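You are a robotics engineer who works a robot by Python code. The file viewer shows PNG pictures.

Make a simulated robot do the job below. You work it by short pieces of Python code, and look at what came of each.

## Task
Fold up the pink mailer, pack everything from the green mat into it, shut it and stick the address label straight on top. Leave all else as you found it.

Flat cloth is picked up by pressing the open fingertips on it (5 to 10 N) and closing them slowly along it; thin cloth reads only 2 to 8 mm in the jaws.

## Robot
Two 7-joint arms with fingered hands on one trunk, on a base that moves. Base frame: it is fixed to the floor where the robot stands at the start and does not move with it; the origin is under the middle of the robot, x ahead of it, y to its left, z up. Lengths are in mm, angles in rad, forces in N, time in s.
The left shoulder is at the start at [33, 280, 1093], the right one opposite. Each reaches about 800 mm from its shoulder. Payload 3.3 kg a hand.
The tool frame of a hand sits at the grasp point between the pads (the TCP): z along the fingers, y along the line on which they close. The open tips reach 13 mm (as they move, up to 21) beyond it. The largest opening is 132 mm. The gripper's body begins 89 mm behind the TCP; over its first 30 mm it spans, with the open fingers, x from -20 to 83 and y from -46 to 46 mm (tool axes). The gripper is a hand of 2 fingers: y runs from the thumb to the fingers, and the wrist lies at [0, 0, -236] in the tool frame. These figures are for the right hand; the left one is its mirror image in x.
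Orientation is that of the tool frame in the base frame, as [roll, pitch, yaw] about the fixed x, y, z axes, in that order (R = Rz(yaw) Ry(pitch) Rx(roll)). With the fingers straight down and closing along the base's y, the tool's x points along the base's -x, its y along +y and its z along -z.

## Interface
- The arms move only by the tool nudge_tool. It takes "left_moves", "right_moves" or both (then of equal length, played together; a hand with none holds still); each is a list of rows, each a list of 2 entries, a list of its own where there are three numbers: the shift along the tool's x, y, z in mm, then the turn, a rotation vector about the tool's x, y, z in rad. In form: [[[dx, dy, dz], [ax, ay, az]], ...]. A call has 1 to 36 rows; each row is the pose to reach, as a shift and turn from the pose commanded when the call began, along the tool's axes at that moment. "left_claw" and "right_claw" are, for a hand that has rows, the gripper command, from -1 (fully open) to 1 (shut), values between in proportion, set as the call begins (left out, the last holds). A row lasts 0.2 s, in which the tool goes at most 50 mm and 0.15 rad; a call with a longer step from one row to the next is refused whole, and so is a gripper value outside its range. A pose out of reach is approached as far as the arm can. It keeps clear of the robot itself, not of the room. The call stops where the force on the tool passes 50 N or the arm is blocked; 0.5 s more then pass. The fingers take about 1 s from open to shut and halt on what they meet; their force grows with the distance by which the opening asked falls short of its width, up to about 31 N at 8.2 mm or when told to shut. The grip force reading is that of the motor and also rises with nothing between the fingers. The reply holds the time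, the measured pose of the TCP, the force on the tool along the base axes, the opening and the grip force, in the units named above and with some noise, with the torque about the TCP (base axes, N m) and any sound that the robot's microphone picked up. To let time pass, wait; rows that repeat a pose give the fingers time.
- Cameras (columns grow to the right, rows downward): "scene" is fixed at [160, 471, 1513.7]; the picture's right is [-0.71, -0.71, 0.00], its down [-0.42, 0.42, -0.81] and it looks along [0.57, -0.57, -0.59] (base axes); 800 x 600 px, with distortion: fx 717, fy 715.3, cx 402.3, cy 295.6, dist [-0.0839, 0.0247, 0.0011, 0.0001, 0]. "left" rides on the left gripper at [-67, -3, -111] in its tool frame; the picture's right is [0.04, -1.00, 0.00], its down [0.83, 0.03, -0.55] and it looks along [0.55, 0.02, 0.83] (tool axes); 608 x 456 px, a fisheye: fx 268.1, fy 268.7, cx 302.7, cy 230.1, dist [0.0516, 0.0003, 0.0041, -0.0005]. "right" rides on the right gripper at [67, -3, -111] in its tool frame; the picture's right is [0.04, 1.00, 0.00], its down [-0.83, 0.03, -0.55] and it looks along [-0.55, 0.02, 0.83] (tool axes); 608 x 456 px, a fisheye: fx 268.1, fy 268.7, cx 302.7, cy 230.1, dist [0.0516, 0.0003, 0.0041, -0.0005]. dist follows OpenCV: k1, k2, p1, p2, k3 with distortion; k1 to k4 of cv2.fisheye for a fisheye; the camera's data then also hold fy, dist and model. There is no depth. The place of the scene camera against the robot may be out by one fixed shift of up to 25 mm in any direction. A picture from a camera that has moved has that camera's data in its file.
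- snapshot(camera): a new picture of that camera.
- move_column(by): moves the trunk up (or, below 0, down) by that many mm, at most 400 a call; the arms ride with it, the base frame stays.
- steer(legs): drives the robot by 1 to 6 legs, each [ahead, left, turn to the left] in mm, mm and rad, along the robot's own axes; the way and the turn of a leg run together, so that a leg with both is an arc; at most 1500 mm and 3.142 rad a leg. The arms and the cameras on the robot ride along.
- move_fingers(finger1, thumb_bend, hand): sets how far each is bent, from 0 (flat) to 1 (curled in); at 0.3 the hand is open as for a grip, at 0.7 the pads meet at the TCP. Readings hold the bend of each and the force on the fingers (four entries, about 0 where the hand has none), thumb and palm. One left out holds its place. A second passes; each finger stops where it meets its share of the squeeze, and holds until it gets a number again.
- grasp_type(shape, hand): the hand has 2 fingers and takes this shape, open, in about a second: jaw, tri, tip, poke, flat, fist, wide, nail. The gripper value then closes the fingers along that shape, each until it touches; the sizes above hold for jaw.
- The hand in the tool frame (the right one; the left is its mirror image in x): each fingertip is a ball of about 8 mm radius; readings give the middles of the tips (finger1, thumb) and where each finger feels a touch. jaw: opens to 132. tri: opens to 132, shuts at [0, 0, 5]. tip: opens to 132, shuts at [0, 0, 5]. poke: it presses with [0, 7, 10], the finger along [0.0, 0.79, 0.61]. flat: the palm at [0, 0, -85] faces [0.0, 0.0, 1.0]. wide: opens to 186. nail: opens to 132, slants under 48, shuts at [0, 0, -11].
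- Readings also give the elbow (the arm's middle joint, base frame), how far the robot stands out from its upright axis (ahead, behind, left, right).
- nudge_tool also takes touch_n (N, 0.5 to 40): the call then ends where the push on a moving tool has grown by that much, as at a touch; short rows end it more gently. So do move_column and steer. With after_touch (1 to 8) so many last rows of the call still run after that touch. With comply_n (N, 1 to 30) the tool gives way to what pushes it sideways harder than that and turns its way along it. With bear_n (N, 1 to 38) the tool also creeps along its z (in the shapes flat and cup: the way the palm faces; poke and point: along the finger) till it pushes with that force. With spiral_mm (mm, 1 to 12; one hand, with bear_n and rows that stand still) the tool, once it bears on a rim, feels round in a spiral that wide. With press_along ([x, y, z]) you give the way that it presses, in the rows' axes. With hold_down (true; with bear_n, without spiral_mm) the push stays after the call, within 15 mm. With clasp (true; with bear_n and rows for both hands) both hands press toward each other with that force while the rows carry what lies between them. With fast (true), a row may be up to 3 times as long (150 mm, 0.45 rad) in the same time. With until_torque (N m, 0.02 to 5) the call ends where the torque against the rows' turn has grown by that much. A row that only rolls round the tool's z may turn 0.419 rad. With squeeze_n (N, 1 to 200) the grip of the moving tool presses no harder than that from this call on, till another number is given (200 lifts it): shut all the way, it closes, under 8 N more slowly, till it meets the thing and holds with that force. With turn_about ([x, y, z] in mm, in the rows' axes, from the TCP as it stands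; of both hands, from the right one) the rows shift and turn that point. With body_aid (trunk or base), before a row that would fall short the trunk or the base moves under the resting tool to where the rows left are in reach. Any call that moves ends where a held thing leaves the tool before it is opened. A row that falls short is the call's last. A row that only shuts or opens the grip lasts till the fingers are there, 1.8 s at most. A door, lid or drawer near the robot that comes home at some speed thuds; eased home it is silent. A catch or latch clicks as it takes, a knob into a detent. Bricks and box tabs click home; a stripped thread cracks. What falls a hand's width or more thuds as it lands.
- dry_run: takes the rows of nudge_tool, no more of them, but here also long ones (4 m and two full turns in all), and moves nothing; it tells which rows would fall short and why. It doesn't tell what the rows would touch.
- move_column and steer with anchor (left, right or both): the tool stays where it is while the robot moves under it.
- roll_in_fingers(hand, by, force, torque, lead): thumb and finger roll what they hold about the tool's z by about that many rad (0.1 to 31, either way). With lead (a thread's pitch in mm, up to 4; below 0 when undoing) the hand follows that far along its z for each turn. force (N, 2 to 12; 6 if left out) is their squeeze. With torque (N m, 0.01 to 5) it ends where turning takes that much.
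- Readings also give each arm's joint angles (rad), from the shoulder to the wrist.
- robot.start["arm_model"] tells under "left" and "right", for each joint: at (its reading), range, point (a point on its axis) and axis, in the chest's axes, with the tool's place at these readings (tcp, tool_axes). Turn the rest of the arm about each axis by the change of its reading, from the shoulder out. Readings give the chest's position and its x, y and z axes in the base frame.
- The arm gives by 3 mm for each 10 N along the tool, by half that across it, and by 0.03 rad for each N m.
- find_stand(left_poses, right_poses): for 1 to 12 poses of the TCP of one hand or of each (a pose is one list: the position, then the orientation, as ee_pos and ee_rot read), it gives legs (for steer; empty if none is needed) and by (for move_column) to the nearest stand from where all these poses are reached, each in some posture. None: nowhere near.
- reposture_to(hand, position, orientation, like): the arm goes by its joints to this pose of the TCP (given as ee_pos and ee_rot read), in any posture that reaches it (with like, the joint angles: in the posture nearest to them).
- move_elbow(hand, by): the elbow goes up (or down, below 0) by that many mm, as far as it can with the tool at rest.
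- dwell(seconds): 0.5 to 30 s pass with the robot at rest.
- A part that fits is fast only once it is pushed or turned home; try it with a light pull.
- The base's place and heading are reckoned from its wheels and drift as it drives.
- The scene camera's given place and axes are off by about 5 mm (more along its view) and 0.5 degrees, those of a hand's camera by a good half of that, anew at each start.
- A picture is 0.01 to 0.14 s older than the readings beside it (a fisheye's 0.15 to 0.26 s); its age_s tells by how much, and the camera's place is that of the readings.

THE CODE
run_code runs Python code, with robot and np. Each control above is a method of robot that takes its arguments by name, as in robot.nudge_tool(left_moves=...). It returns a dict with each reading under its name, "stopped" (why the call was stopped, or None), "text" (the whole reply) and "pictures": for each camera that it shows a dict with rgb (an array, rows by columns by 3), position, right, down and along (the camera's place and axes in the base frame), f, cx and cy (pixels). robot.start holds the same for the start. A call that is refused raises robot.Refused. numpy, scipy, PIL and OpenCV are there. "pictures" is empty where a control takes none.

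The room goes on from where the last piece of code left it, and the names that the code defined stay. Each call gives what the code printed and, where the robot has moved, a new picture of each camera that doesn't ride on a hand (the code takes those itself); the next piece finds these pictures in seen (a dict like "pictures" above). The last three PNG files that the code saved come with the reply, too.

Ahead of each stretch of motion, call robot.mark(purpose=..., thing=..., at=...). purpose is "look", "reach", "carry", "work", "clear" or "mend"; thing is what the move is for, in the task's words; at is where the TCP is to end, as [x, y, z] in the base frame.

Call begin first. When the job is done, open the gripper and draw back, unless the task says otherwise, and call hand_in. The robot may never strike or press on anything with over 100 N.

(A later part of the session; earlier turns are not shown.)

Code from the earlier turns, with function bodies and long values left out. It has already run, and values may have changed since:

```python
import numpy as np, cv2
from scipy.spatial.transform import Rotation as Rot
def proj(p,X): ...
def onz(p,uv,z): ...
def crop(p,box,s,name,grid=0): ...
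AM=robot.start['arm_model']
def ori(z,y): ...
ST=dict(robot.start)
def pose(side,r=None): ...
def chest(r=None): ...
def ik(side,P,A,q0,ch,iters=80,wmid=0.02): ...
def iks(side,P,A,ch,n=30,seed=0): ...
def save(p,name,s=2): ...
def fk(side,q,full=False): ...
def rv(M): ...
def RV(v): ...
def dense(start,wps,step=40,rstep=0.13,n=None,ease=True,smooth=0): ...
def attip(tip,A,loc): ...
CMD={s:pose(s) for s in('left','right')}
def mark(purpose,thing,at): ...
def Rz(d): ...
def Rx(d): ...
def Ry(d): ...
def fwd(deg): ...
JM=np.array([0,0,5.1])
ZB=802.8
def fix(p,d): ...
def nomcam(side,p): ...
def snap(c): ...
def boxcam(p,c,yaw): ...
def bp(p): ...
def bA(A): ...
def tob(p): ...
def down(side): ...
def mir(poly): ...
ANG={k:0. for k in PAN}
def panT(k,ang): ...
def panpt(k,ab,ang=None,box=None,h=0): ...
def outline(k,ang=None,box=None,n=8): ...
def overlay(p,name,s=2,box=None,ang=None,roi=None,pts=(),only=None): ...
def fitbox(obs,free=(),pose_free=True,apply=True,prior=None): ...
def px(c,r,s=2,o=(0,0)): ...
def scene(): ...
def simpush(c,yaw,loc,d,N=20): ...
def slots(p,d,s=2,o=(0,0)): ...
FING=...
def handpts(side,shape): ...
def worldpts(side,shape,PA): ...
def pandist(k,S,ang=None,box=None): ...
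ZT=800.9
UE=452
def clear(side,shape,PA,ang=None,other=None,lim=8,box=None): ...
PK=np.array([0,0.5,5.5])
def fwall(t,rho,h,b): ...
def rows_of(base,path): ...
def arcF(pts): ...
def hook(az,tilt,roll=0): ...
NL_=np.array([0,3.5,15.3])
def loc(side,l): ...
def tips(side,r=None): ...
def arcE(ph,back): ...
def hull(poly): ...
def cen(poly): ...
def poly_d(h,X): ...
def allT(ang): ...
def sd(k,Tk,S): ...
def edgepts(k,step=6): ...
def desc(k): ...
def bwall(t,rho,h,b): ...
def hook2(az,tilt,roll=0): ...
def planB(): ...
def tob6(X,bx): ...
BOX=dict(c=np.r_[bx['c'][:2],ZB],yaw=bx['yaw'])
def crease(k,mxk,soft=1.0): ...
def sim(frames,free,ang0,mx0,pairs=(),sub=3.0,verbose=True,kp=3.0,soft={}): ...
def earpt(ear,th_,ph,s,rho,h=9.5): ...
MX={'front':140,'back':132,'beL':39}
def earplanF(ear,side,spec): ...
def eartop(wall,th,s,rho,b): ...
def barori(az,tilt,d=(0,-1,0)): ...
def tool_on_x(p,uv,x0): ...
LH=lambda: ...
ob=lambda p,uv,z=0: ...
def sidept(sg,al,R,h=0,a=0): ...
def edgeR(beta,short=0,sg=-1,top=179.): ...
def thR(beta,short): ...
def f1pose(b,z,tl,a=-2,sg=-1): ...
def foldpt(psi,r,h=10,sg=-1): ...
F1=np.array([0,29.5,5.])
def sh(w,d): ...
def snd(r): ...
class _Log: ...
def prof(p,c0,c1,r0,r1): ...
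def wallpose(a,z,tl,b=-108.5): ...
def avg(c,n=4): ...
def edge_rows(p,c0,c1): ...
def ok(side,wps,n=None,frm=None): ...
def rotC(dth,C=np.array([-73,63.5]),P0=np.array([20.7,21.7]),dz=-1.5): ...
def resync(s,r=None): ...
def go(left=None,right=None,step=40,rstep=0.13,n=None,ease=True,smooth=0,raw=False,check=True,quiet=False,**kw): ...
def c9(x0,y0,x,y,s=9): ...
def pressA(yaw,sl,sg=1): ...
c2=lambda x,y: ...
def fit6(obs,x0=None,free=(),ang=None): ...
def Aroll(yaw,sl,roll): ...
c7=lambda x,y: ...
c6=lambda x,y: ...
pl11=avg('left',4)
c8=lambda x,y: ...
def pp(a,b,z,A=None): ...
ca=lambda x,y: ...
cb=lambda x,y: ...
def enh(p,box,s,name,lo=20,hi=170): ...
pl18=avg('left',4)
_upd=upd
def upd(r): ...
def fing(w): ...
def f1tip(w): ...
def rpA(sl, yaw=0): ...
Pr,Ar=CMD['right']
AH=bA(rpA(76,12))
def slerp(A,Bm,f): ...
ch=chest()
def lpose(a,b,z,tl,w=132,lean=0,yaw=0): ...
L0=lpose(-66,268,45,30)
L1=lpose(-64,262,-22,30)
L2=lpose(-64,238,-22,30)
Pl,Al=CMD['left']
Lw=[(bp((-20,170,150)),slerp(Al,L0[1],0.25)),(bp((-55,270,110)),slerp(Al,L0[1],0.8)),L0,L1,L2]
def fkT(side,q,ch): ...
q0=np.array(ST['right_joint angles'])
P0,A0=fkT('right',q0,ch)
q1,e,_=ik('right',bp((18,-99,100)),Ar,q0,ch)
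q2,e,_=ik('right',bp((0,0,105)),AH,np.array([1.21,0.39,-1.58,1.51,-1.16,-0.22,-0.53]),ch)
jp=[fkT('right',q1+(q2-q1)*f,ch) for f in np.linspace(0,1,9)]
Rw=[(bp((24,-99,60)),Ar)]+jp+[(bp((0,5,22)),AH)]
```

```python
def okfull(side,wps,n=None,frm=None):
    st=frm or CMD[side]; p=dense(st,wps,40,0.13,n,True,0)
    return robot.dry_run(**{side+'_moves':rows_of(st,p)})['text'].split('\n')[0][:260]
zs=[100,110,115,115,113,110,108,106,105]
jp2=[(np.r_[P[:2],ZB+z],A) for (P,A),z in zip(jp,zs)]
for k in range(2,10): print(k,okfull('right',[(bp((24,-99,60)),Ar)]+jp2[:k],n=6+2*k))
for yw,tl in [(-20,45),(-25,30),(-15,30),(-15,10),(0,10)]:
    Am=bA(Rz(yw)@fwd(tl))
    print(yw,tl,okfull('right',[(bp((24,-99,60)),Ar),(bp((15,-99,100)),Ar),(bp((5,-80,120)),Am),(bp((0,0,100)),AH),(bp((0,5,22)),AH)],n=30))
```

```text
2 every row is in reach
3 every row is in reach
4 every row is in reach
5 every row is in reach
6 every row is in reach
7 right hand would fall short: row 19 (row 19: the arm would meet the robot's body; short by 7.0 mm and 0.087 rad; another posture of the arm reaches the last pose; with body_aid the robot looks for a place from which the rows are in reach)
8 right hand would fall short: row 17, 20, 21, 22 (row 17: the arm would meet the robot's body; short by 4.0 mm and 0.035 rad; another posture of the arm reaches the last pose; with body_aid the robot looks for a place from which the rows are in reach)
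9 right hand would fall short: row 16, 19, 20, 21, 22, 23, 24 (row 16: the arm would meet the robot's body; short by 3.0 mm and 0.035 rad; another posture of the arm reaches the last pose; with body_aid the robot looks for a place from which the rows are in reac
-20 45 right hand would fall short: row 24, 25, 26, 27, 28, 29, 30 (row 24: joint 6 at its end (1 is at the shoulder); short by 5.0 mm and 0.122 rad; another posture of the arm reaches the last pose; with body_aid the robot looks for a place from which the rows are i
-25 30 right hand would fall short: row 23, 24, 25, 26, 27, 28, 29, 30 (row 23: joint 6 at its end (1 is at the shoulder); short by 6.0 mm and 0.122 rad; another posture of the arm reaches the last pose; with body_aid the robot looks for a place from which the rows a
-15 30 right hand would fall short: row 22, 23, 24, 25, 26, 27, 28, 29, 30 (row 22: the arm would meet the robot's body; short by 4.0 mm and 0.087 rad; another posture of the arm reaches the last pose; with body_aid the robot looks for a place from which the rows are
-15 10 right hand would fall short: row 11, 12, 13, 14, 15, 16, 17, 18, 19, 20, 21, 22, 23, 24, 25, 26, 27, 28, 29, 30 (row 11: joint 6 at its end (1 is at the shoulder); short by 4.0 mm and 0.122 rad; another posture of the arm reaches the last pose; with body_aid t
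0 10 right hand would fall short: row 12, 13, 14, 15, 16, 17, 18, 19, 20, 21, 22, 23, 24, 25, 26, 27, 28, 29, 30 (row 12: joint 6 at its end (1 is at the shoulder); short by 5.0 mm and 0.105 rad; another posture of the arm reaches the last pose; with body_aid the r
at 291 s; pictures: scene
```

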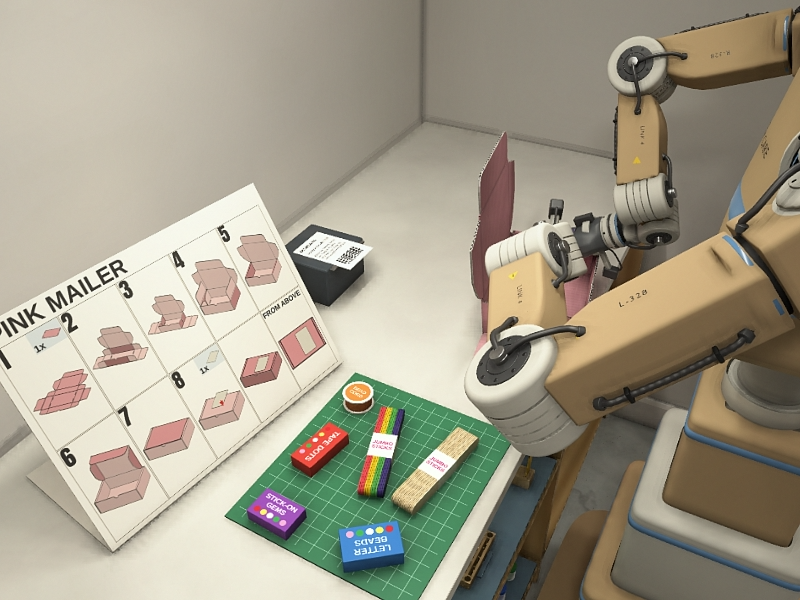

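```python
def ok2(L,R,n):
    a={'left_moves':rows_of(CMD['left'],dense(CMD['left'],L,40,0.13,n,True,0)),'right_moves':rows_of(CMD['right'],dense(CMD['right'],R,40,0.13,n,True,0))}
    return robot.dry_run(**a)['text'][:330]
Rw=[(bp((24,-99,60)),Ar)]+jp2+[(bp((0,5,22)),AH)]
Lw=[(bp((-20,170,150)),slerp(Al,L0[1],0.25)),(bp((-55,270,110)),slerp(Al,L0[1],0.8)),L0]
for n in (22,28): print(ok2(Lw,Rw,n))
Rw2=[(bp((24,-99,60)),Ar)]+jp2
print(ok2(Lw,Rw2,22))
```

```text
right hand would fall short: row 13, 16, 17, 18, 19, 20, 21, 22 (row 13: the arm would meet the robot's body; short by 3.0 mm and 0.035 rad; another posture of the arm reaches the last pose; with body_aid the robot looks for a place from which the rows are in reach)
left fingertips at the last pose, as now bent (base frame): [[4
right hand would fall short: row 17, 20, 21, 22, 23, 24, 25, 26, 27, 28 (row 17: the arm would meet the robot's body; short by 4.0 mm and 0.035 rad; another posture of the arm reaches the last pose; with body_aid the robot looks for a place from which the rows are in reach)
left fingertips at the last pose, as now bent (base fra
right hand would fall short: row 15, 17, 18, 19, 20, 21, 22 (row 15: the arm would meet the robot's body; short by 5.0 mm and 0.052 rad; another posture of the arm reaches the last pose; with body_aid the robot looks for a place from which the rows are in reach)
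left fingertips at the last pose, as now bent (base frame): [[479.0
at 291 s; pictures: scene
```

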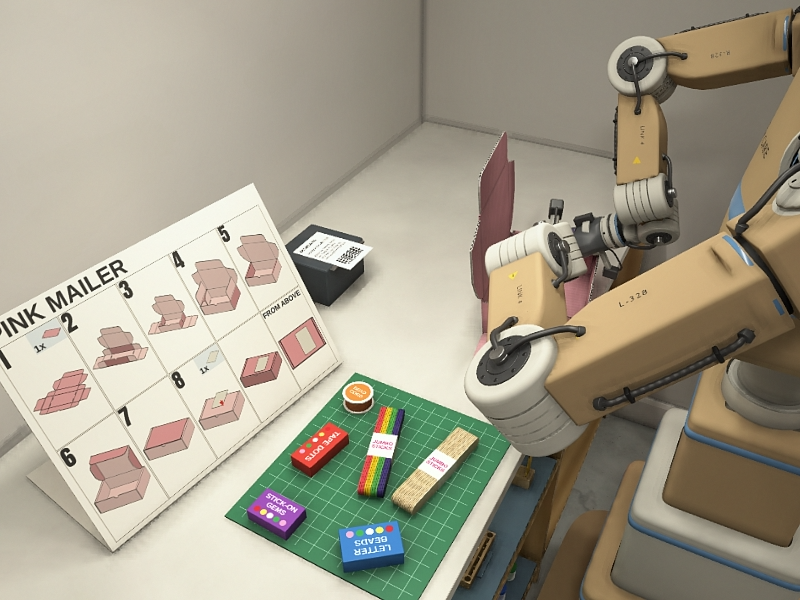

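```python
L0=lpose(-66,272,60,30)
Lw=[(bp((-35,130,140)),slerp(Al,L0[1],0.15)),(bp((-58,260,120)),slerp(Al,L0[1],0.7)),L0]
for PA in dense(CMD['left'],Lw,40,0.13,14,True,1):
    W=worldpts('left',fing(132),PA); print(tob(PA[0]),clear('left',fing(132),PA,lim=12),'thumb',np.round(W['th'][-1,:3]))
print(ok('left',Lw,n=14))
```

```text
[-16.4  97.3 125.7] {'f1-lid': 9.4, 'f1-dustL': 9.8} thumb [ 441. -500.  922.]
[-27.2 118.  133.3] {} thumb [ 426. -474.  924.]
[-35.6 139.3 136.9] {} thumb [ 414. -447.  922.]
[-40.  158.2 135.7] {} thumb [ 407. -421.  915.]
[-43.2 176.4 132.9] {} thumb [ 403. -396.  908.]
[-46.4 194.5 130.1] {} thumb [ 400. -371.  900.]
[-49.6 212.7 127.3] {} thumb [ 398. -346.  894.]
[-52.9 230.9 124.5] {} thumb [ 397. -321.  888.]
[-56.  249.3 119.6] {} thumb [ 397. -297.  881.]
[-58.6 268.4 107.4] {} thumb [ 398. -272.  867.]
[-60.9 288.3  86.8] {} thumb [ 400. -248.  846.]
[-62.9 308.5  63. ] {} thumb [ 403. -223.  823.]
[-64.7 326.1  42.3] {} thumb [ 407. -202.  803.]
[-66.  338.8  27.5] {} thumb [ 408. -189.  789.]
OK
at 291 s; pictures: scene
```

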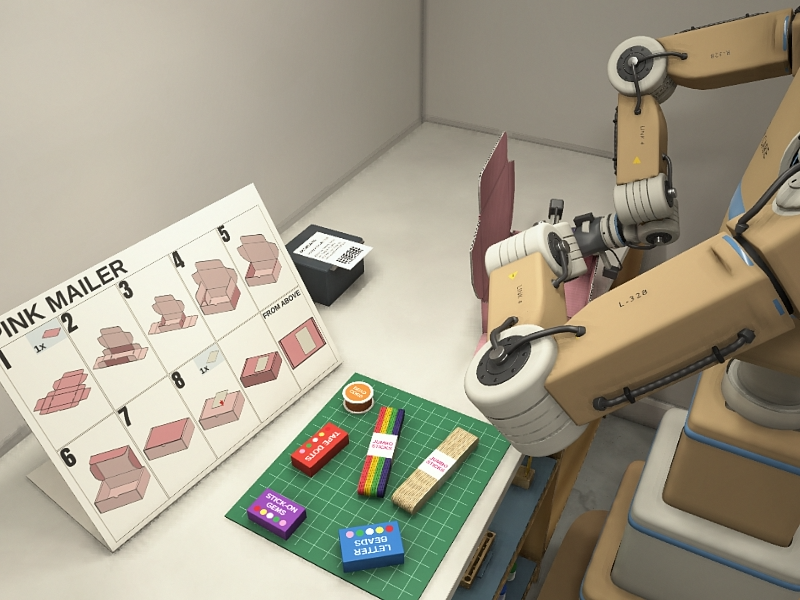

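```python
Rw=[(bp((32,-102,36)),Ar),(bp((22,-104,62)),Ar),(bp((16,-103,100)),Ar),jp2[1],jp2[2],jp2[3]]
mark('reach','pink mailer left side flap',L0[0])
r=go(left=Lw,right=Rw,n=14,smooth=1,left_claw=1-2*132/186,right_claw=1-2*44/132,squeeze_n=200)
pl19=avg('left',3); save(pl19,'L.png',2); pr19=avg('right',3); save(pr19,'R.png',2)
print(okfull('right',jp2[4:]+[(bp((0,5,22)),AH)],n=16))
```

```text
NOTE ['stops so far: 1, the hardest at 54 N']
t 295.2 stopped: None {}
left P [ 416.3 -256.3  827.1] z [0.09, -0.49, -0.87] y [0.16, -0.85, 0.5] F [-0.1  0.   0.6] w 130.7 gf 0.0 ff [0.0, 0.0, 0.0, 0.1, 0.0, 0.0]
    q [0.796, 1.072, -1.477, 2.185, -0.731, -0.374, 0.927] elbow [ 320.2   73.1 1151.1] tips [[0.3, 74.1, 6.2], [-0.3, -73.7, 5.0]]
right P [ 588.1 -665.2  919.1] z [0.6, -0.08, -0.8] y [-0.39, 0.84, -0.38] F [-0.1 -0.5 -0.7] w 43.0 gf 0.0 ff [0.1, 0.1, 0.0, 0.0, 0.0, 0.0]
    q [0.138, 0.157, -0.269, 2.173, -0.724, -1.681, -1.114] elbow [ 252.6 -769.1  981.4] tips [[0.4, 30.0, 4.6], [0.1, -31.1, 5.0]]
right hand would fall short: row 9, 10, 11, 12, 13, 14, 15, 16 (row 9: joint 6 at its end (1 is at the shoulder); short by 11.0 mm and 0.105 rad; another posture of the arm reaches the last pose; with body_aid the robot looks for a place from which the rows ar
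at 295 s; pictures: scene, L.png, R.png
```

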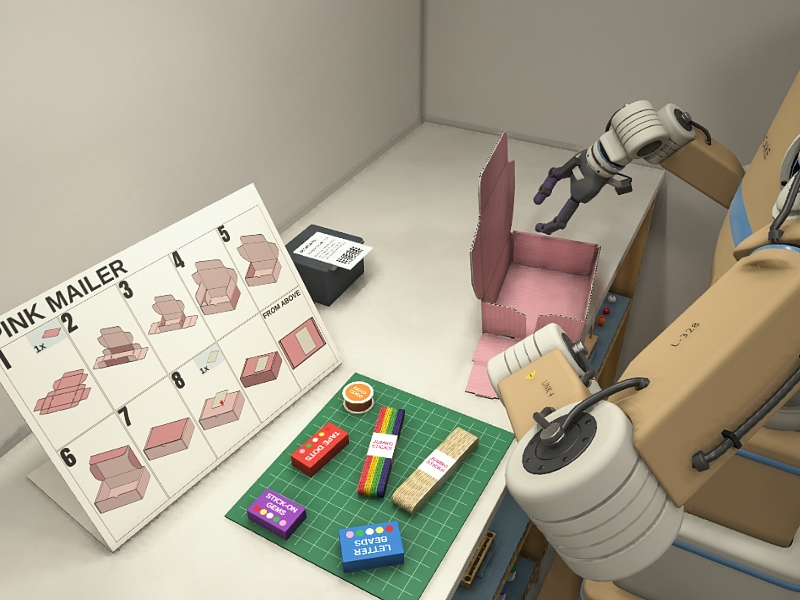

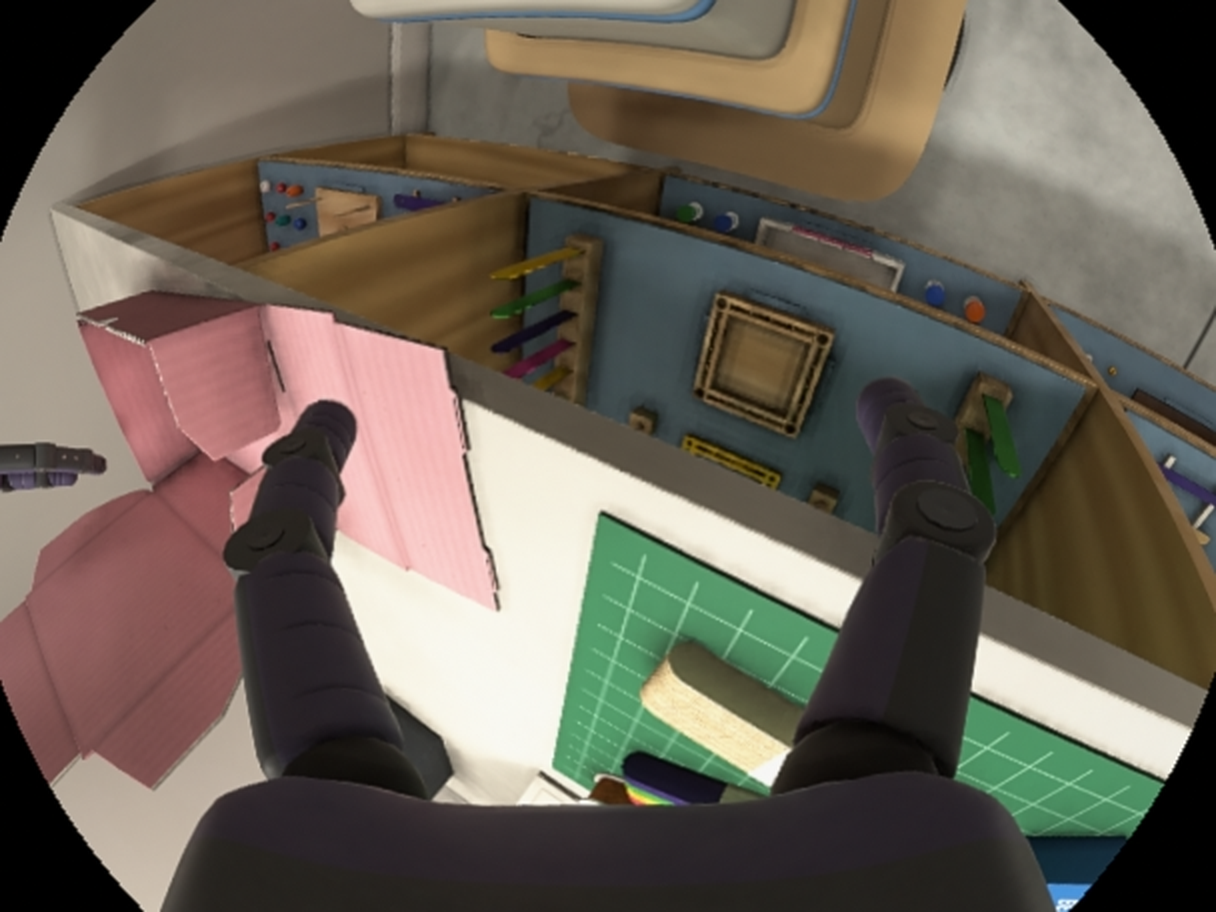

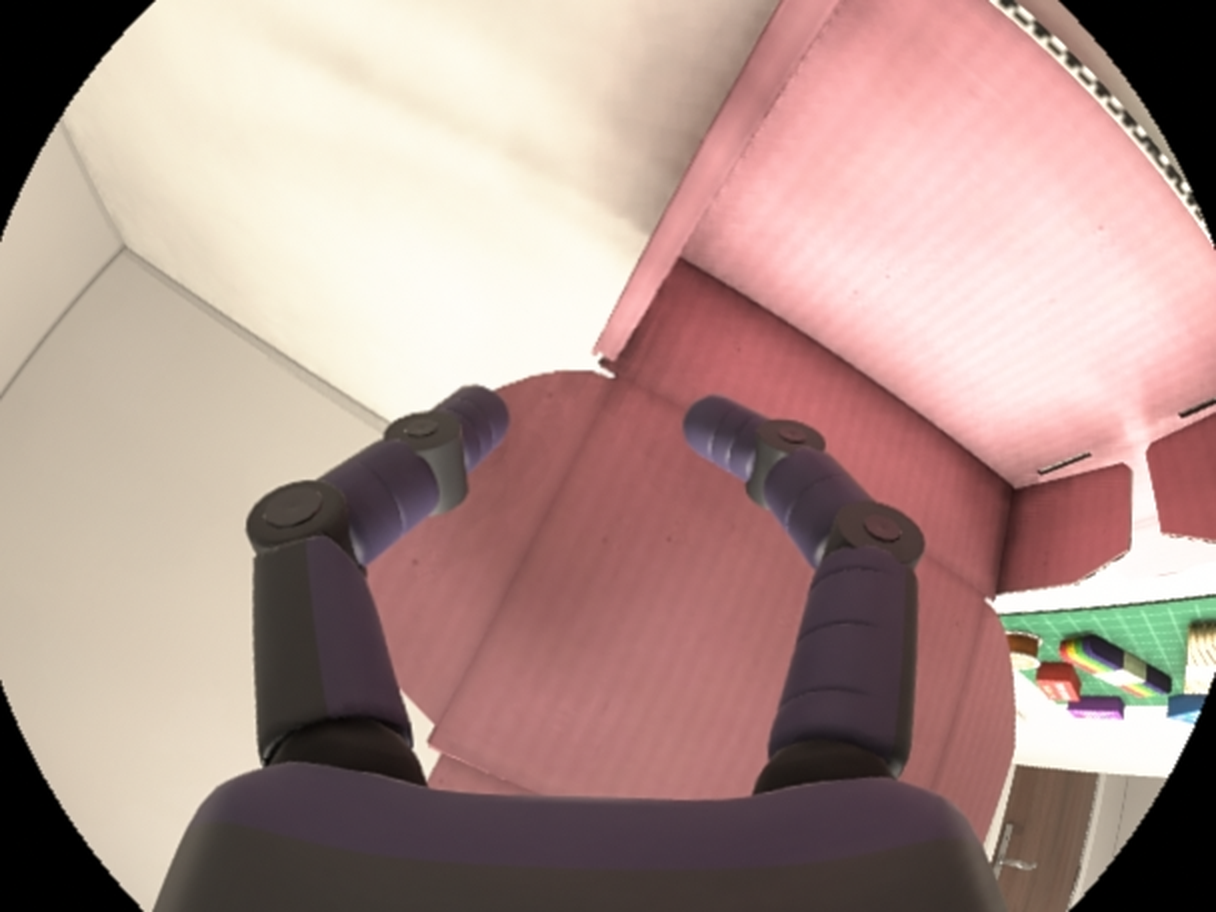

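```python
ch=chest(); q0=np.array(ST['right_joint angles'])
AH=bA(rpA(74,10)); TG=(bp((0,-15,125)),AH)
res=iks('right',*TG,ch,n=30)
for m,q,pts in res[:5]: print(round(m,2),np.round(q,2).tolist(),np.round(pts[3]))
q2=res[0][1]
for f in np.linspace(0,1,9):
    PA=fkT('right',q0+(q2-q0)*f,ch); print(tob(PA[0]),np.round(Rz(BOX['yaw']).T@PA[1][:,2],2),np.round(Rz(BOX['yaw']).T@PA[1][:,1],2),clear('right',fing(43),PA,lim=15))
```

```text
0.19 [1.95, 0.34, -2.38, 1.83, -0.56, 0.22, -0.12] [ 460. -805. 1347.]
0.08 [1.37, 0.51, -1.41, 1.72, -1.39, -0.07, -0.42] [ 452. -844. 1212.]
0.05 [1.34, 0.51, -1.37, 1.71, -1.42, -0.08, -0.43] [ 452. -843. 1207.]
0.02 [2.03, 0.25, -2.54, 1.84, -0.37, 0.24, -0.04] [ 458. -782. 1368.]
[ 22.2 -97.3 116.9] [ 0.6 -0.2 -0.8] [-0.2  0.9 -0.4] {}
[ 85.6  16.4 186.6] [ 0.8  0.1 -0.6] [-0.4  0.8 -0.4] {'th-lid': 1.0, 'th-tuck': -10.0, 'f1-lid': -7.6}
[ 93.6 123.5 237.3] [ 0.8  0.4 -0.5] [-0.6  0.7 -0.4] {'th-tuck': 2.8}
[ 65.8 203.9 251.6] [ 0.7  0.6 -0.4] [-0.7  0.6 -0.4] {}
[ 27.3 242.6 229.3] [ 0.5  0.7 -0.5] [-0.8  0.3 -0.4] {}
[ -1.8 233.2 185.1] [ 0.3  0.7 -0.6] [-0.9  0.1 -0.4] {}
[-12.5 178.8 141.1] [ 0.2  0.6 -0.8] [-1.   0.  -0.2] {}
[ -8.2  90.7 117.4] [ 0.1  0.4 -0.9] [-1.   0.  -0.1] {}
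[ -0. -15. 125.] [ 0.1  0.3 -1. ] [-1.   0.2 -0. ] {}
at 295 s; pictures: none, as the robot has not moved
```

```python
def selfmotion(side,q,ch,dirn,steps=60,ds=0.08):
    rg=np.array(AM[side]['range']); q=np.array(q,float); p0,a0=fk(side,q)[:2]; out=[]; prev=None
    for i in range(steps):
        p,a,pts,axs=fk(side,q,True); J=np.vstack([np.cross(axs,p-pts).T/300,axs.T]); n=np.linalg.svd(J)[2][-1]
        if prev is None: n=n*np.sign(n[0])*dirn
        elif n@prev<0: n=-n
        prev=n; q=q+ds*n
        for _ in range(4):
            p,a,pts,axs=fk(side,q,True); J=np.vstack([np.cross(axs,p-pts).T/300,axs.T])
            q=q+np.linalg.pinv(J)@np.r_[(p0-p)/300,Rot.from_matrix(a0@a.T).as_rotvec()]
        m=np.min(np.minimum(q-rg[:,0],rg[:,1]-q)); out.append((q.copy(),m,ch[0]+ch[1]@pts[3]))
        if m<0: break
    return out
for q,m,e in selfmotion('right',q0,ch,1)[::3]: print(np.round(q,2).tolist(),round(m,2),np.round(e))
# continuation with my IK along the wanted path
q=q0
for PA in dense(CMD['right'],[(bp((5,-50,118)),slerp(CMD['right'][1],AH,0.6)),(bp((0,0,90)),AH),(bp((0,5,15)),AH)],n=10):
    q,e,pts=ik('right',*PA,q,ch); print(np.round(q,2).tolist(),round(e,1),np.round(pts[3]))
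```

```text
[0.14, 0.18, -0.3, 2.18, -0.66, -1.68, -1.14] 0.33 [ 255. -770.  983.]
[0.16, 0.26, -0.4, 2.18, -0.47, -1.67, -1.2] 0.33 [ 259. -790.  988.]
[0.19, 0.33, -0.51, 2.18, -0.28, -1.66, -1.27] 0.33 [ 265. -807.  994.]
[0.23, 0.4, -0.62, 2.19, -0.09, -1.66, -1.34] 0.33 [ 272. -823. 1002.]
[0.28, 0.46, -0.73, 2.19, 0.09, -1.66, -1.4] 0.33 [ 282. -837. 1011.]
[0.34, 0.51, -0.85, 2.18, 0.27, -1.66, -1.47] 0.33 [ 294. -848. 1021.]
[0.41, 0.55, -0.98, 2.18, 0.45, -1.67, -1.53] 0.33 [ 306. -856. 1031.]
[0.49, 0.57, -1.11, 2.18, 0.62, -1.68, -1.59] 0.33 [ 320. -862. 1042.]
[0.58, 0.59, -1.24, 2.17, 0.79, -1.69, -1.65] 0.32 [ 335. -866. 1054.]
[0.67, 0.6, -1.38, 2.16, 0.96, -1.7, -1.7] 0.31 [ 350. -868. 1066.]
[0.76, 0.6, -1.51, 2.15, 1.12, -1.71, -1.75] 0.29 [ 366. -867. 1079.]
[0.86, 0.59, -1.65, 2.14, 1.28, -1.73, -1.8] 0.18 [ 382. -864. 1093.]
[0.96, 0.56, -1.8, 2.13, 1.44, -1.76, -1.84] 0.02 [ 398. -858. 1108.]
[0.1, 0.06, -0.17, 2.17, -0.7, -1.67, -1.33] 0.0 [ 246. -737.  978.]
[0.08, -0.16, 0.01, 2.17, -0.66, -1.72, -1.74] 0.0 [ 238. -679.  980.]
[0.1, -0.32, 0.13, 2.16, -0.62, -1.8, -2.08] 0.0 [ 245. -636.  991.]
[0.15, -0.38, 0.16, 2.13, -0.5, -1.89, -2.35] 0.0 [ 256. -621.  999.]
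[0.19, -0.38, 0.14, 2.09, -0.35, -1.98, -2.57] 0.0 [ 268. -620. 1002.]
[0.21, -0.38, 0.11, 2.0, -0.3, -1.99, -2.71] 10.5 [ 273. -620. 1004.]
[0.24, -0.38, 0.09, 1.89, -0.26, -1.99, -2.82] 23.2 [ 280. -619. 1007.]
[0.28, -0.38, 0.07, 1.76, -0.24, -1.99, -2.92] 31.6 [ 290. -619. 1010.]
[0.25, -0.36, 0.08, 1.68, -0.25, -1.92, -2.92] 0.0 [ 285. -626. 1006.]
[0.23, -0.34, 0.08, 1.61, -0.25, -1.84, -2.92] 0.0 [ 280. -631. 1002.]
at 295 s; pictures: none, as the robot has not moved
```

```python
def rqA(sl,yaw=0,roll=0):   # right hand pointing to +b, camera on top, finger toward the back
    z=np.array([np.sin(np.radians(yaw))*np.cos(np.radians(sl)),np.cos(np.radians(yaw))*np.cos(np.radians(sl)),-np.sin(np.radians(sl))])
    return ori(z,(np.cos(np.radians(yaw)),-np.sin(np.radians(yaw)),0))@Rz(roll)
Pr,Ar=CMD['right']
for sl,yw in [(50,10),(50,20),(44,15),(56,15)]:
    AH=bA(rqA(sl,yw)); print(sl,yw,np.round(AH[:,0],2))
    Rw=[(bp((0,-60,125)),slerp(Ar,AH,0.55)),(bp((0,-15,85)),AH),(bp((3,10,16)),AH)]
    print(okfull('right',Rw,n=20))
    q=q0
    for PA in dense(CMD['right'],Rw,n=14): q,e,pts=ik('right',*PA,q,ch)
    print('  cont',np.round(q,2).tolist(),round(e,1),np.round(pts[3]))
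    for m,q,pts in iks('right',*Rw[-1],ch,n=16)[:2]: print('  ',round(m,2),np.round(q,2).tolist(),np.round(pts[3]))
```

```text
50 10 [-0.   0.8  0.6]
right hand would fall short: row 6, 7, 8, 9, 10, 11, 12, 13, 14, 15, 16, 17, 18, 19, 20 (row 6: joint 6 at its end (1 is at the shoulder); short by 4.0 mm and 0.122 rad; another posture of the arm reaches the last pose; with body_aid the robot looks for a plac
  cont [0.36, -0.38, 0.28, 1.45, 0.79, -1.92, -0.92] 0.0 [ 311. -624. 1017.]
   0.09 [1.44, -0.32, 2.38, 1.29, 1.34, -0.24, -2.72] [ 469. -654. 1204.]
   0.02 [1.5, -0.25, 2.55, 1.33, 1.23, -0.14, -2.79] [ 475. -670. 1217.]
50 20 [0.1 0.8 0.6]
right hand would fall short: row 6, 7, 8, 9, 10, 11, 12, 13, 14, 15, 16, 17, 18, 19, 20 (row 6: joint 6 at its end (1 is at the shoulder); short by 2.0 mm and 0.052 rad; another posture of the arm reaches the last pose; with body_aid the robot looks for a plac
  cont [0.31, -0.38, 0.21, 1.52, 1.1, -1.88, -1.02] 0.0 [ 299. -622. 1012.]
   0.03 [1.45, -0.37, 2.38, 1.46, 1.32, -0.4, -2.68] [ 465. -639. 1209.]
   0.02 [1.52, -0.29, 2.55, 1.49, 1.21, -0.31, -2.75] [ 473. -657. 1223.]
44 15 [0.1 0.7 0.7]
right hand would fall short: row 6, 7, 8, 9, 10, 11, 12, 13, 14, 15, 16, 17, 18, 19, 20 (row 6: joint 6 at its end (1 is at the shoulder); short by 4.0 mm and 0.122 rad; another posture of the arm reaches the last pose; with body_aid the robot looks for a plac
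  cont [0.39, -0.38, 0.36, 1.4, 1.04, -1.95, -1.16] 0.0 [ 317. -626. 1019.]
   0.08 [1.41, -0.21, 2.48, 1.3, 1.36, -0.27, -2.78] [ 472. -682. 1195.]
   0.02 [1.43, -0.18, 2.55, 1.31, 1.32, -0.23, -2.81] [ 474. -688. 1199.]
56 15 [0.1 0.8 0.6]
right hand would fall short: row 6, 7, 8, 9, 10, 11, 12, 13, 14, 15, 16, 17, 18, 19, 20 (row 6: joint 6 at its end (1 is at the shoulder); short by 3.0 mm and 0.07 rad; another posture of the arm reaches the last pose; with body_aid the robot looks for a place
  cont [0.28, -0.38, 0.16, 1.56, 0.74, -1.85, -0.71] 0.0 [ 291. -621. 1010.]
   0.03 [1.56, -0.38, 2.51, 1.48, 1.15, -0.23, -2.69] [ 468. -635. 1235.]
   0.02 [1.57, -0.36, 2.54, 1.49, 1.13, -0.21, -2.71] [ 470. -639. 1238.]
at 295 s; pictures: scene
```

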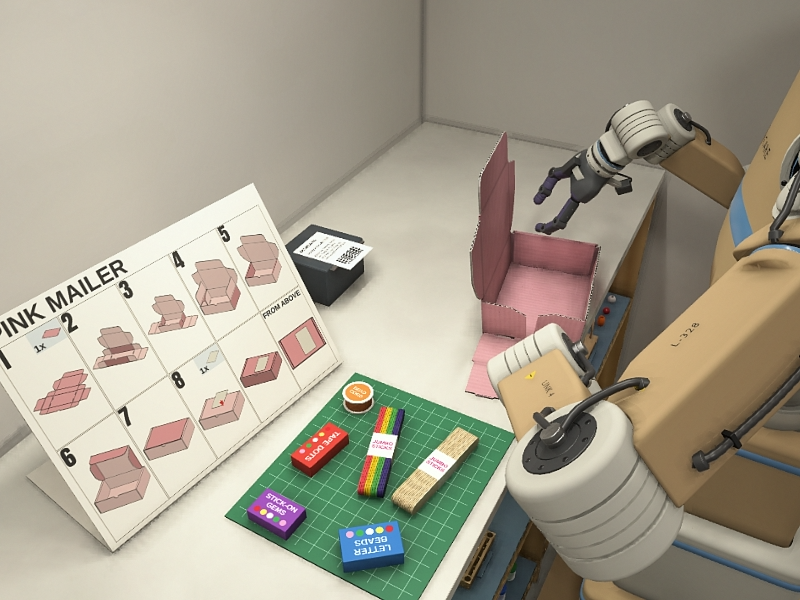

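```python
def rA(az,sl,roll=0):
    "box frame; hand heads az (deg from +a toward +b), slope below horizontal; roll 0: y to its left, camera underneath"
    z=np.array([np.cos(np.radians(az))*np.cos(np.radians(sl)),np.sin(np.radians(az))*np.cos(np.radians(sl)),-np.sin(np.radians(sl))])
    return ori(z,(-np.sin(np.radians(az)),np.cos(np.radians(az)),0))@Rz(roll)
import time
t0=time.time(); good=[]
for (az1,sl1) in [(0,30),(20,30),(35,35),(20,40),(45,25)]:
  for (az,sl) in [(50,60),(60,68),(75,74),(45,68),(70,60)]:
    AH=bA(rA(az,sl))
    Rw=[(bp((0,-80,115)),bA(rA(az1,sl1))),(bp((0,-20,100)),AH),(bp((5,5,14)),AH),(bp((5,40,95)),AH),(bp((20,105,76)),AH)]
    t=okfull('right',Rw,n=34); print(az1,sl1,az,sl,t[:110])
print(time.time()-t0)
```

```text
0 30 50 60 every row is in reach
0 30 60 68 every row is in reach
0 30 75 74 every row is in reach
0 30 45 68 every row is in reach
0 30 70 60 every row is in reach
20 30 50 60 every row is in reach
20 30 60 68 every row is in reach
20 30 75 74 every row is in reach
20 30 45 68 every row is in reach
20 30 70 60 every row is in reach
35 35 50 60 right hand would fall short: row 6, 7, 8, 9, 10, 11, 12, 13, 14, 15, 16, 17, 18, 19, 20, 21, 22, 23, 24, 25, 2
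35 35 60 68 right hand would fall short: row 4, 5, 6, 7, 8, 9, 10, 11, 12, 13, 14, 15, 16, 17, 18, 19, 20, 21, 22, 23, 24,
35 35 75 74 right hand would fall short: row 5, 6, 7, 8, 9, 10, 11, 12, 13, 14, 15, 16, 17, 18, 19, 20, 21, 22, 23, 24, 25
35 35 45 68 right hand would fall short: row 6, 7, 8, 9, 10, 11, 12, 13, 14, 15, 16, 17, 25, 26, 33, 34 (row 6: joint 7 at
35 35 70 60 right hand would fall short: row 4, 5, 6, 7, 8, 9, 10, 11, 12, 13, 14, 15, 16, 17, 18, 19, 20, 21, 22, 23, 24,
20 40 50 60 right hand would fall short: row 5, 6, 7, 8, 9, 10, 11, 12, 13, 14, 15, 16, 17, 18, 19, 20, 21, 22, 23, 24, 25
20 40 60 68 right hand would fall short: row 6, 7, 8, 9, 10, 11, 12, 13, 14, 15, 16, 17, 18, 19, 20, 21, 22, 23, 24, 25, 2
20 40 75 74 right hand would fall short: row 6, 7, 8, 9, 10, 11, 12, 13, 14, 15, 16, 17, 18, 19, 20, 21, 22, 23, 24, 25, 2
20 40 45 68 right hand would fall short: row 5, 6, 7, 8, 9, 10, 11, 12, 13, 14, 15, 16, 17, 18, 19, 20, 21, 22, 23, 24, 25
20 40 70 60 right hand would fall short: row 5, 6, 7, 8, 9, 10, 11, 12, 13, 14, 15, 16, 17, 18, 19, 20, 21, 22, 23, 24, 25
45 25 50 60 right hand would fall short: row 5, 6, 7, 8, 9, 10, 11, 12, 13, 14, 15, 16, 17, 18, 19, 20, 21, 22, 23, 24, 25
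45 25 60 68 right hand would fall short: row 5, 6, 7, 8, 9, 10, 11, 12, 13, 14, 15, 16, 17, 18, 19, 20, 21, 22, 23, 24, 25
45 25 75 74 right hand would fall short: row 5, 6, 7, 8, 9, 10, 11, 12, 13, 14, 15, 16, 17, 18, 19, 20, 21, 22, 23, 24, 25
45 25 45 68 right hand would fall short: row 5, 6, 7, 8, 9, 10, 11, 12, 13, 14, 15, 16, 17, 18, 19, 20, 26, 27, 33, 34 (ro
45 25 70 60 right hand would fall short: row 5, 6, 7, 8, 9, 10, 11, 12, 13, 14, 15, 16, 17, 18, 19, 20, 21, 22, 23, 24, 25
22.556669235229492
at 295 s; pictures: scene
```

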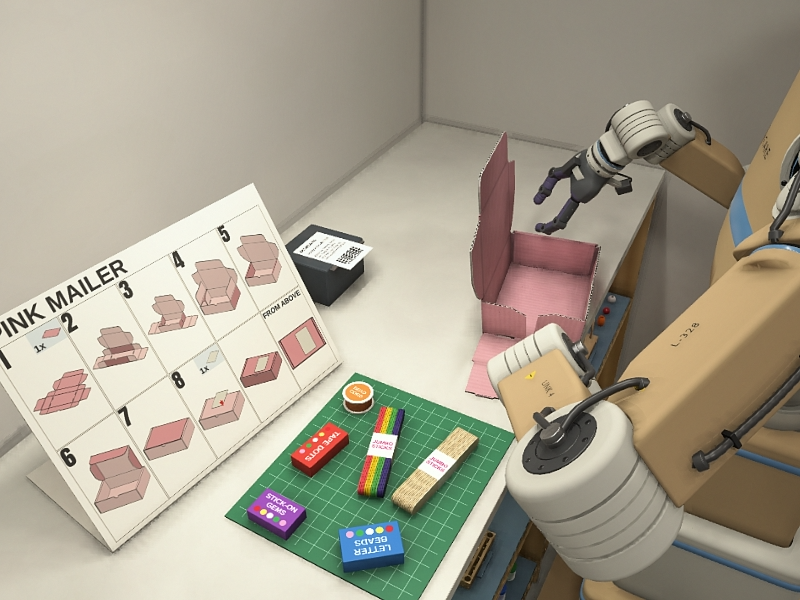

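```python
pl19=avg('left',6); crop(pl19,(120,140,280,320),6,'L.png'); crop(pr19,(490,180,608,320),7,'R.png')
```

```text
at 295 s; pictures: L.png, R.png
```

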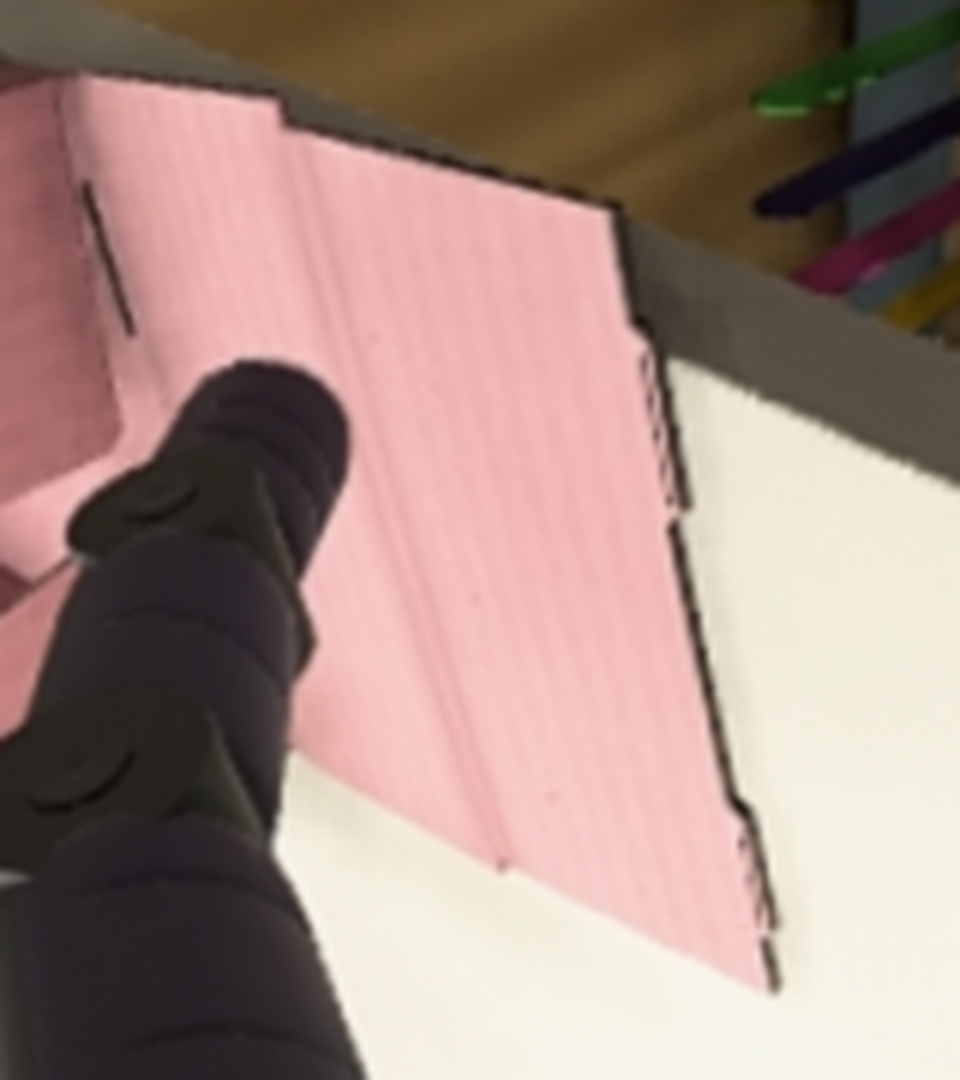

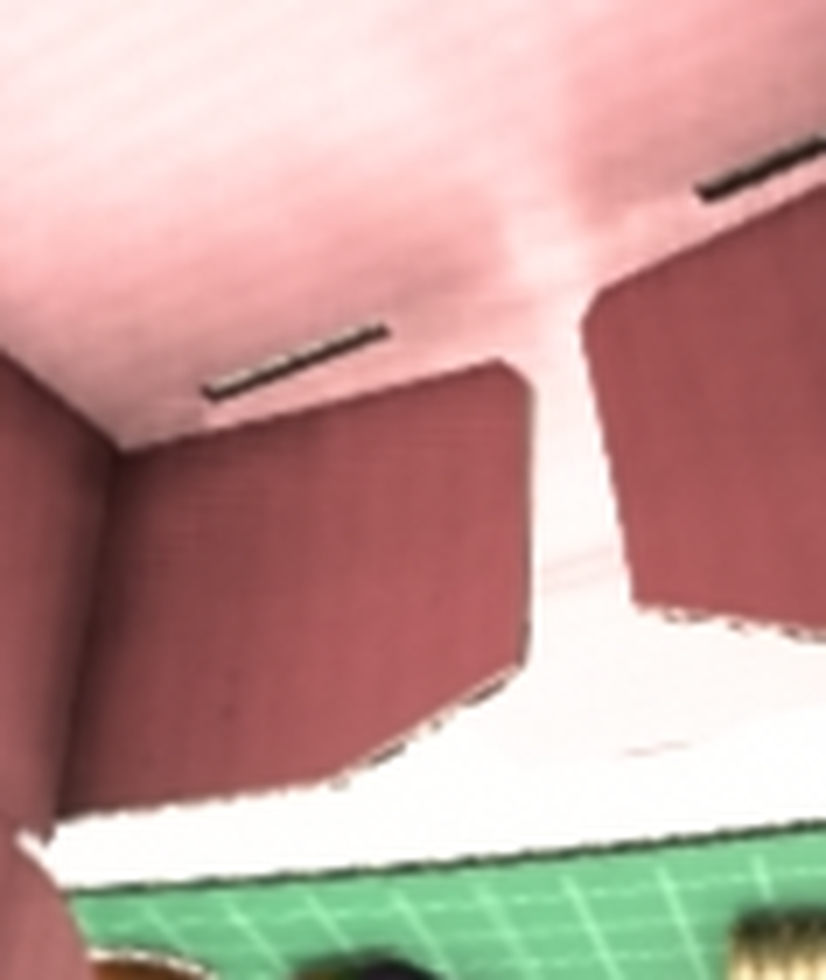

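```python
c6=lambda x,y:c9(120,140,x,y,6); c7=lambda x,y:c9(490,180,x,y,7)
obs=[(pl19,'inL',(-68,247),c6(611,210)),(pl19,'inL',(68,247),c6(768,990)),(pl19,'outL',(-75,178),c6(278,101)),(pl19,'outL',(75,178),c6(502,866)),
(pl19,'front',(-138,109),c2(146,341)),(pl19,'base',(-54,103.3),c6(86,183)),(pl19,'base',(-24,103.3),c6(130,335))]
cB,RB,anB=fit6(obs,free=('front',))
fitbox(obs,free=('front',))
for q in [c6(680,362),c6(950,482),c2(850,566),c2(1100,697)]:
    X=np.ravel(onz(pl19,q,ZT)); print(X,tob(X))
obsR=[(pr19,'base',(54,105.5),c7(205,393)),(pr19,'base',(24,105.5),c7(387,328)),(pr19,'base',(-24,105.5),c7(698,195)),(pr19,'back',(138.5,109),c7(55,822)),(pr19,'beL',(120,178),c7(526,665)),(pr19,'feL',(-120,178),c7(635,603)),(pr19,'base',(73.5,-104.6),c2(680,257)),(pr19,'outR',(75,-178),c2(593,351))]
fitbox(obsR,free=('back','beL','feL'),apply=False)
P,A=pose('left'); t=P+A@np.array(ST['left_fingertips'][0]); print(tob(t),proj(pl19,t)*2)
```

```text
c [ 546.8 -566.9  799.4] rpy [-0.1 -0.4 10.1] {'front': np.float64(82.8)} res [-0.1 -0.1  0.4 -0.2 -0.2  0.4 -0.3  0.5  0.4 -0.1 -0.2 -0.  -0.  -0.6]
fit [ 542.3 -562.8  802.8] 9.77 {'front': np.float64(83.7)} res [ 0.5  0.3  1.6  2.3 -1.4 -0.3 -0.2  1.9 -2.8  0.7 -2.  -0.8 -1.5 -0.9]
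[ 451.6 -322.9  800.9] [-48.7 251.9  -1.9]
[ 450.7 -283.8  800.9] [-43.  290.5  -1.9]
[ 446.9 -185.8  800.9] [-30.1 387.8  -1.9]
[452.  -91.5 800.9] [ -9.1 479.9  -1.9]
fit [ 542.  -569.   802.8] 9.51 {'back': np.float64(85.3), 'beL': np.float64(84.6), 'feL': np.float64(93.8)} res [-0.5 -0.8 -1.4 -1.3 -0.6 -0.9 -0.4  1.6  0.2 -0.2  0.5 -0.3 -2.  -3.1  3.6  2.8]
[-70.7 256.2  55.8] [[323.3 422.5]]
at 295 s; pictures: none, as the robot has not moved
```

```python
BOX['c']=np.array([546.3,-568.0,802.8]); BOX['yaw']=10.0
ANG.update(front=84,back=85,beL=85,feL=93,outR=90,topR=90,inR=90,lid=0)
AH=bA(rA(62,70))
Rw=[(bp((0,-80,115)),bA(rA(10,30))),(bp((0,-25,100)),AH),(bp((3,-2,24)),AH)]
for PA in dense(CMD['right'],Rw,n=18,smooth=1): print(tob(PA[0]),clear('right',fing(20),PA,lim=12))
print(okfull('right',Rw,n=18))
RH=attip(bp((3,0,7.5)),AH,(0,0,5))
def arc(al,R,h):  # ball centre (b,z) at radius R along the flap, h behind it
    t=np.radians(al); return 111.5+R*np.cos(t)+h*np.sin(t), -1+R*np.sin(t)-h*np.cos(t)
fr=[]; LA=[]
for al,R,h,tl,a in [(0,127,21,30,-63),(6,127,20,30,-63),(14,126,18,30,-63),(25,123,15,30,-63),(38,119,12,28,-61),(52,115,10,26,-52),(66,112,9,22,-42),(76,110,9,18,-38)]:
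    b,z=arc(al,R,h); PA=lpose(a,b,z,tl); LA.append(PA); fr.append([('left',fing(132),PA)])
    W=worldpts('left',fing(132),PA); print(al,round(b),round(z),'thumb',np.round(W['th'][-1,:3]),{k:v for k,v in clear('left',fing(132),PA,other=('right','shut',RH),lim=8).items() if 'inL' not in k})
ang1,mx1,log=sim(fr,['outL','topL','inL'],ANG,MX)
```

```text
[ 22.2 -99.2 115. ] {}
[ 18.1 -95.6 115. ] {}
[ 13.3 -91.5 115. ] {}
[  8.5 -87.4 115. ] {}
[  4.  -83.2 114.9] {}
[  0.9 -78.5 114.4] {}
[ -0.  -73.  113.1] {}
[  0.  -67.3 111.5] {}
[ -0.  -61.5 109.9] {}
[  0.  -55.7 108.4] {}
[  0.  -49.9 106.8] {}
[  0.  -44.2 105.2] {}
[  0.  -38.4 103.7] {}
[  0.  -32.6 102.1] {}
[  0.2 -26.   94.9] {}
[  1.  -17.5  73.7] {}
[ 2.1 -8.6 45.8] {}
[ 3. -2. 24.] {}
every row is in reach
0 238 -22 thumb [ 421. -217.  707.] {'f1-table': 1.9}
6 240 -8 thumb [ 420. -216.  721.] {'f1-table': 2.1}
14 238 12 thumb [ 421. -218.  741.] {}
25 229 37 thumb [ 422. -226.  766.] {}
38 213 63 thumb [ 427. -240.  796.] {}
52 190 83 thumb [ 439. -258.  821.] {}
66 165 98 thumb [ 452. -277.  845.] {}
76 147 104 thumb [ 459. -291.  861.] {}
{'outL': 0, 'topL': 0, 'inL': 0} {'lf1-inL': 0.1} low -103.3
{'outL': 4, 'topL': 2, 'inL': 2} {'lf1-inL': 0.6} low -88.9
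{'outL': 8, 'topL': 5, 'inL': 4} {'lf1-inL': 1.7} low -69.3
{'outL': 18, 'topL': 7, 'inL': 6} {'lf1-inL': 2.0} low -43.9
{'outL': 32, 'topL': 6, 'inL': 6} {'lf1-inL': 1.7} low -14.0
{'outL': 48, 'topL': 4, 'inL': 4} {'lf1-inL': 1.7} low 11.3
{'outL': 63, 'topL': 4, 'inL': 3} {'lf1-inL': 1.6} low 35.0
{'outL': 73, 'topL': 3, 'inL': 3} {'lf1-inL': 1.5} low 50.6
at 295 s; pictures: scene
```

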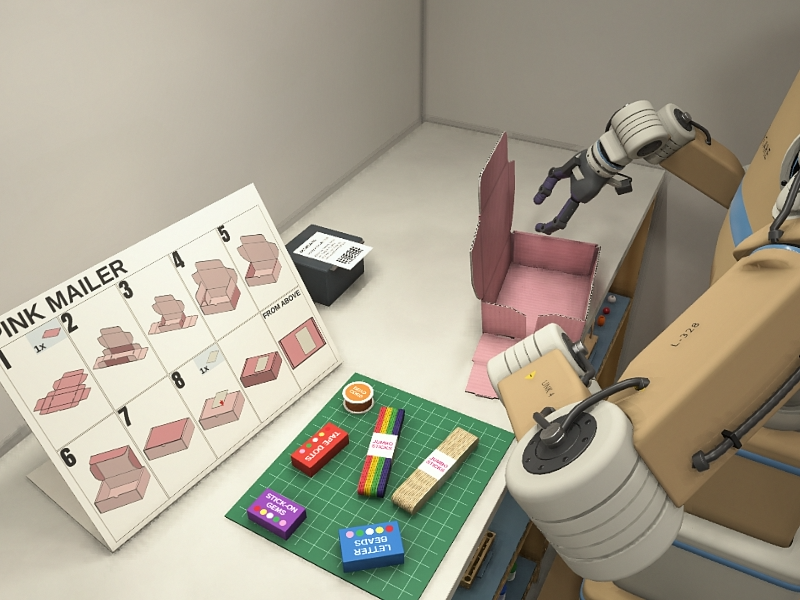

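```python
L1=lpose(-66,263,-23,30)
mark('reach','pink mailer floor and left flap',L1[0])
r=go(left=[lpose(-67,264,30,30),L1],right=Rw,n=18,smooth=1,right_claw=1,squeeze_n=200)
w=attip(bp((3,0,11)),AH,(0,0,5)); dn=(AH.T@np.array([0,0,-1.])).tolist()
mark('work','pink mailer floor (hold down)',w[0])
resync('right')
r=go(right=[w,w],n=5,bear_n=14,press_along=dn,hold_down=True)
pl20=avg('left',3); save(pl20,'L.png',2); pr20=avg('right',3); save(pr20,'R.png',2)
P,A=pose('left'); t=P+A@np.array(ST['left_fingertips'][0]); print(tob(t))
```

```text
NOTE ['stops so far: 1, the hardest at 54 N']
t 299.2 stopped: None {}
left P [ 424.7 -251.5  751. ] z [0.09, -0.49, -0.86] y [0.15, -0.85, 0.5] F [-0.6  0.4  0.2] w 130.7 gf 0.1 ff [0.0, 0.1, 0.0, 0.0, 0.1, 0.1]
    q [0.688, 0.969, -1.567, 1.887, -0.511, -0.288, 0.675] elbow [ 318.1   56.9 1118.3] tips [[0.3, 74.1, 6.2], [-0.3, -73.7, 5.0]]
right P [ 548.  -573.2  825.7] z [0.1, 0.32, -0.94] y [-0.95, 0.31, 0.0] F [-0.3  0.4  0.8] w 0.3 gf 30.8 ff [0.1, 0.0, 0.0, 0.0, 0.0, 0.1]
    q [1.065, 0.517, -1.421, 1.655, -1.122, -0.365, -0.33] elbow [ 427.3 -849.1 1137.1] tips [[0.6, 6.4, 4.8], [0.0, -3.5, 3.3]]
NOTE ['stops so far: 1, the hardest at 54 N']
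t 300.5 stopped: None {}
right P [ 548.5 -569.   817.9] z [0.11, 0.32, -0.94] y [-0.95, 0.31, -0.0] F [-4.7 -6.1 18.5] w 0.3 gf 31.3 ff [0.0, 0.0, 0.1, 0.1, 0.1, 0.1]
    q [1.047, 0.504, -1.429, 1.614, -1.091, -0.368, -0.367] elbow [ 424.6 -847.2 1129.3] tips [[0.1, 6.4, 3.7], [0.0, -3.5, 3.3]]
[-64.5 265.1 -19.7]
at 301 s; pictures: scene, L.png, R.png
```

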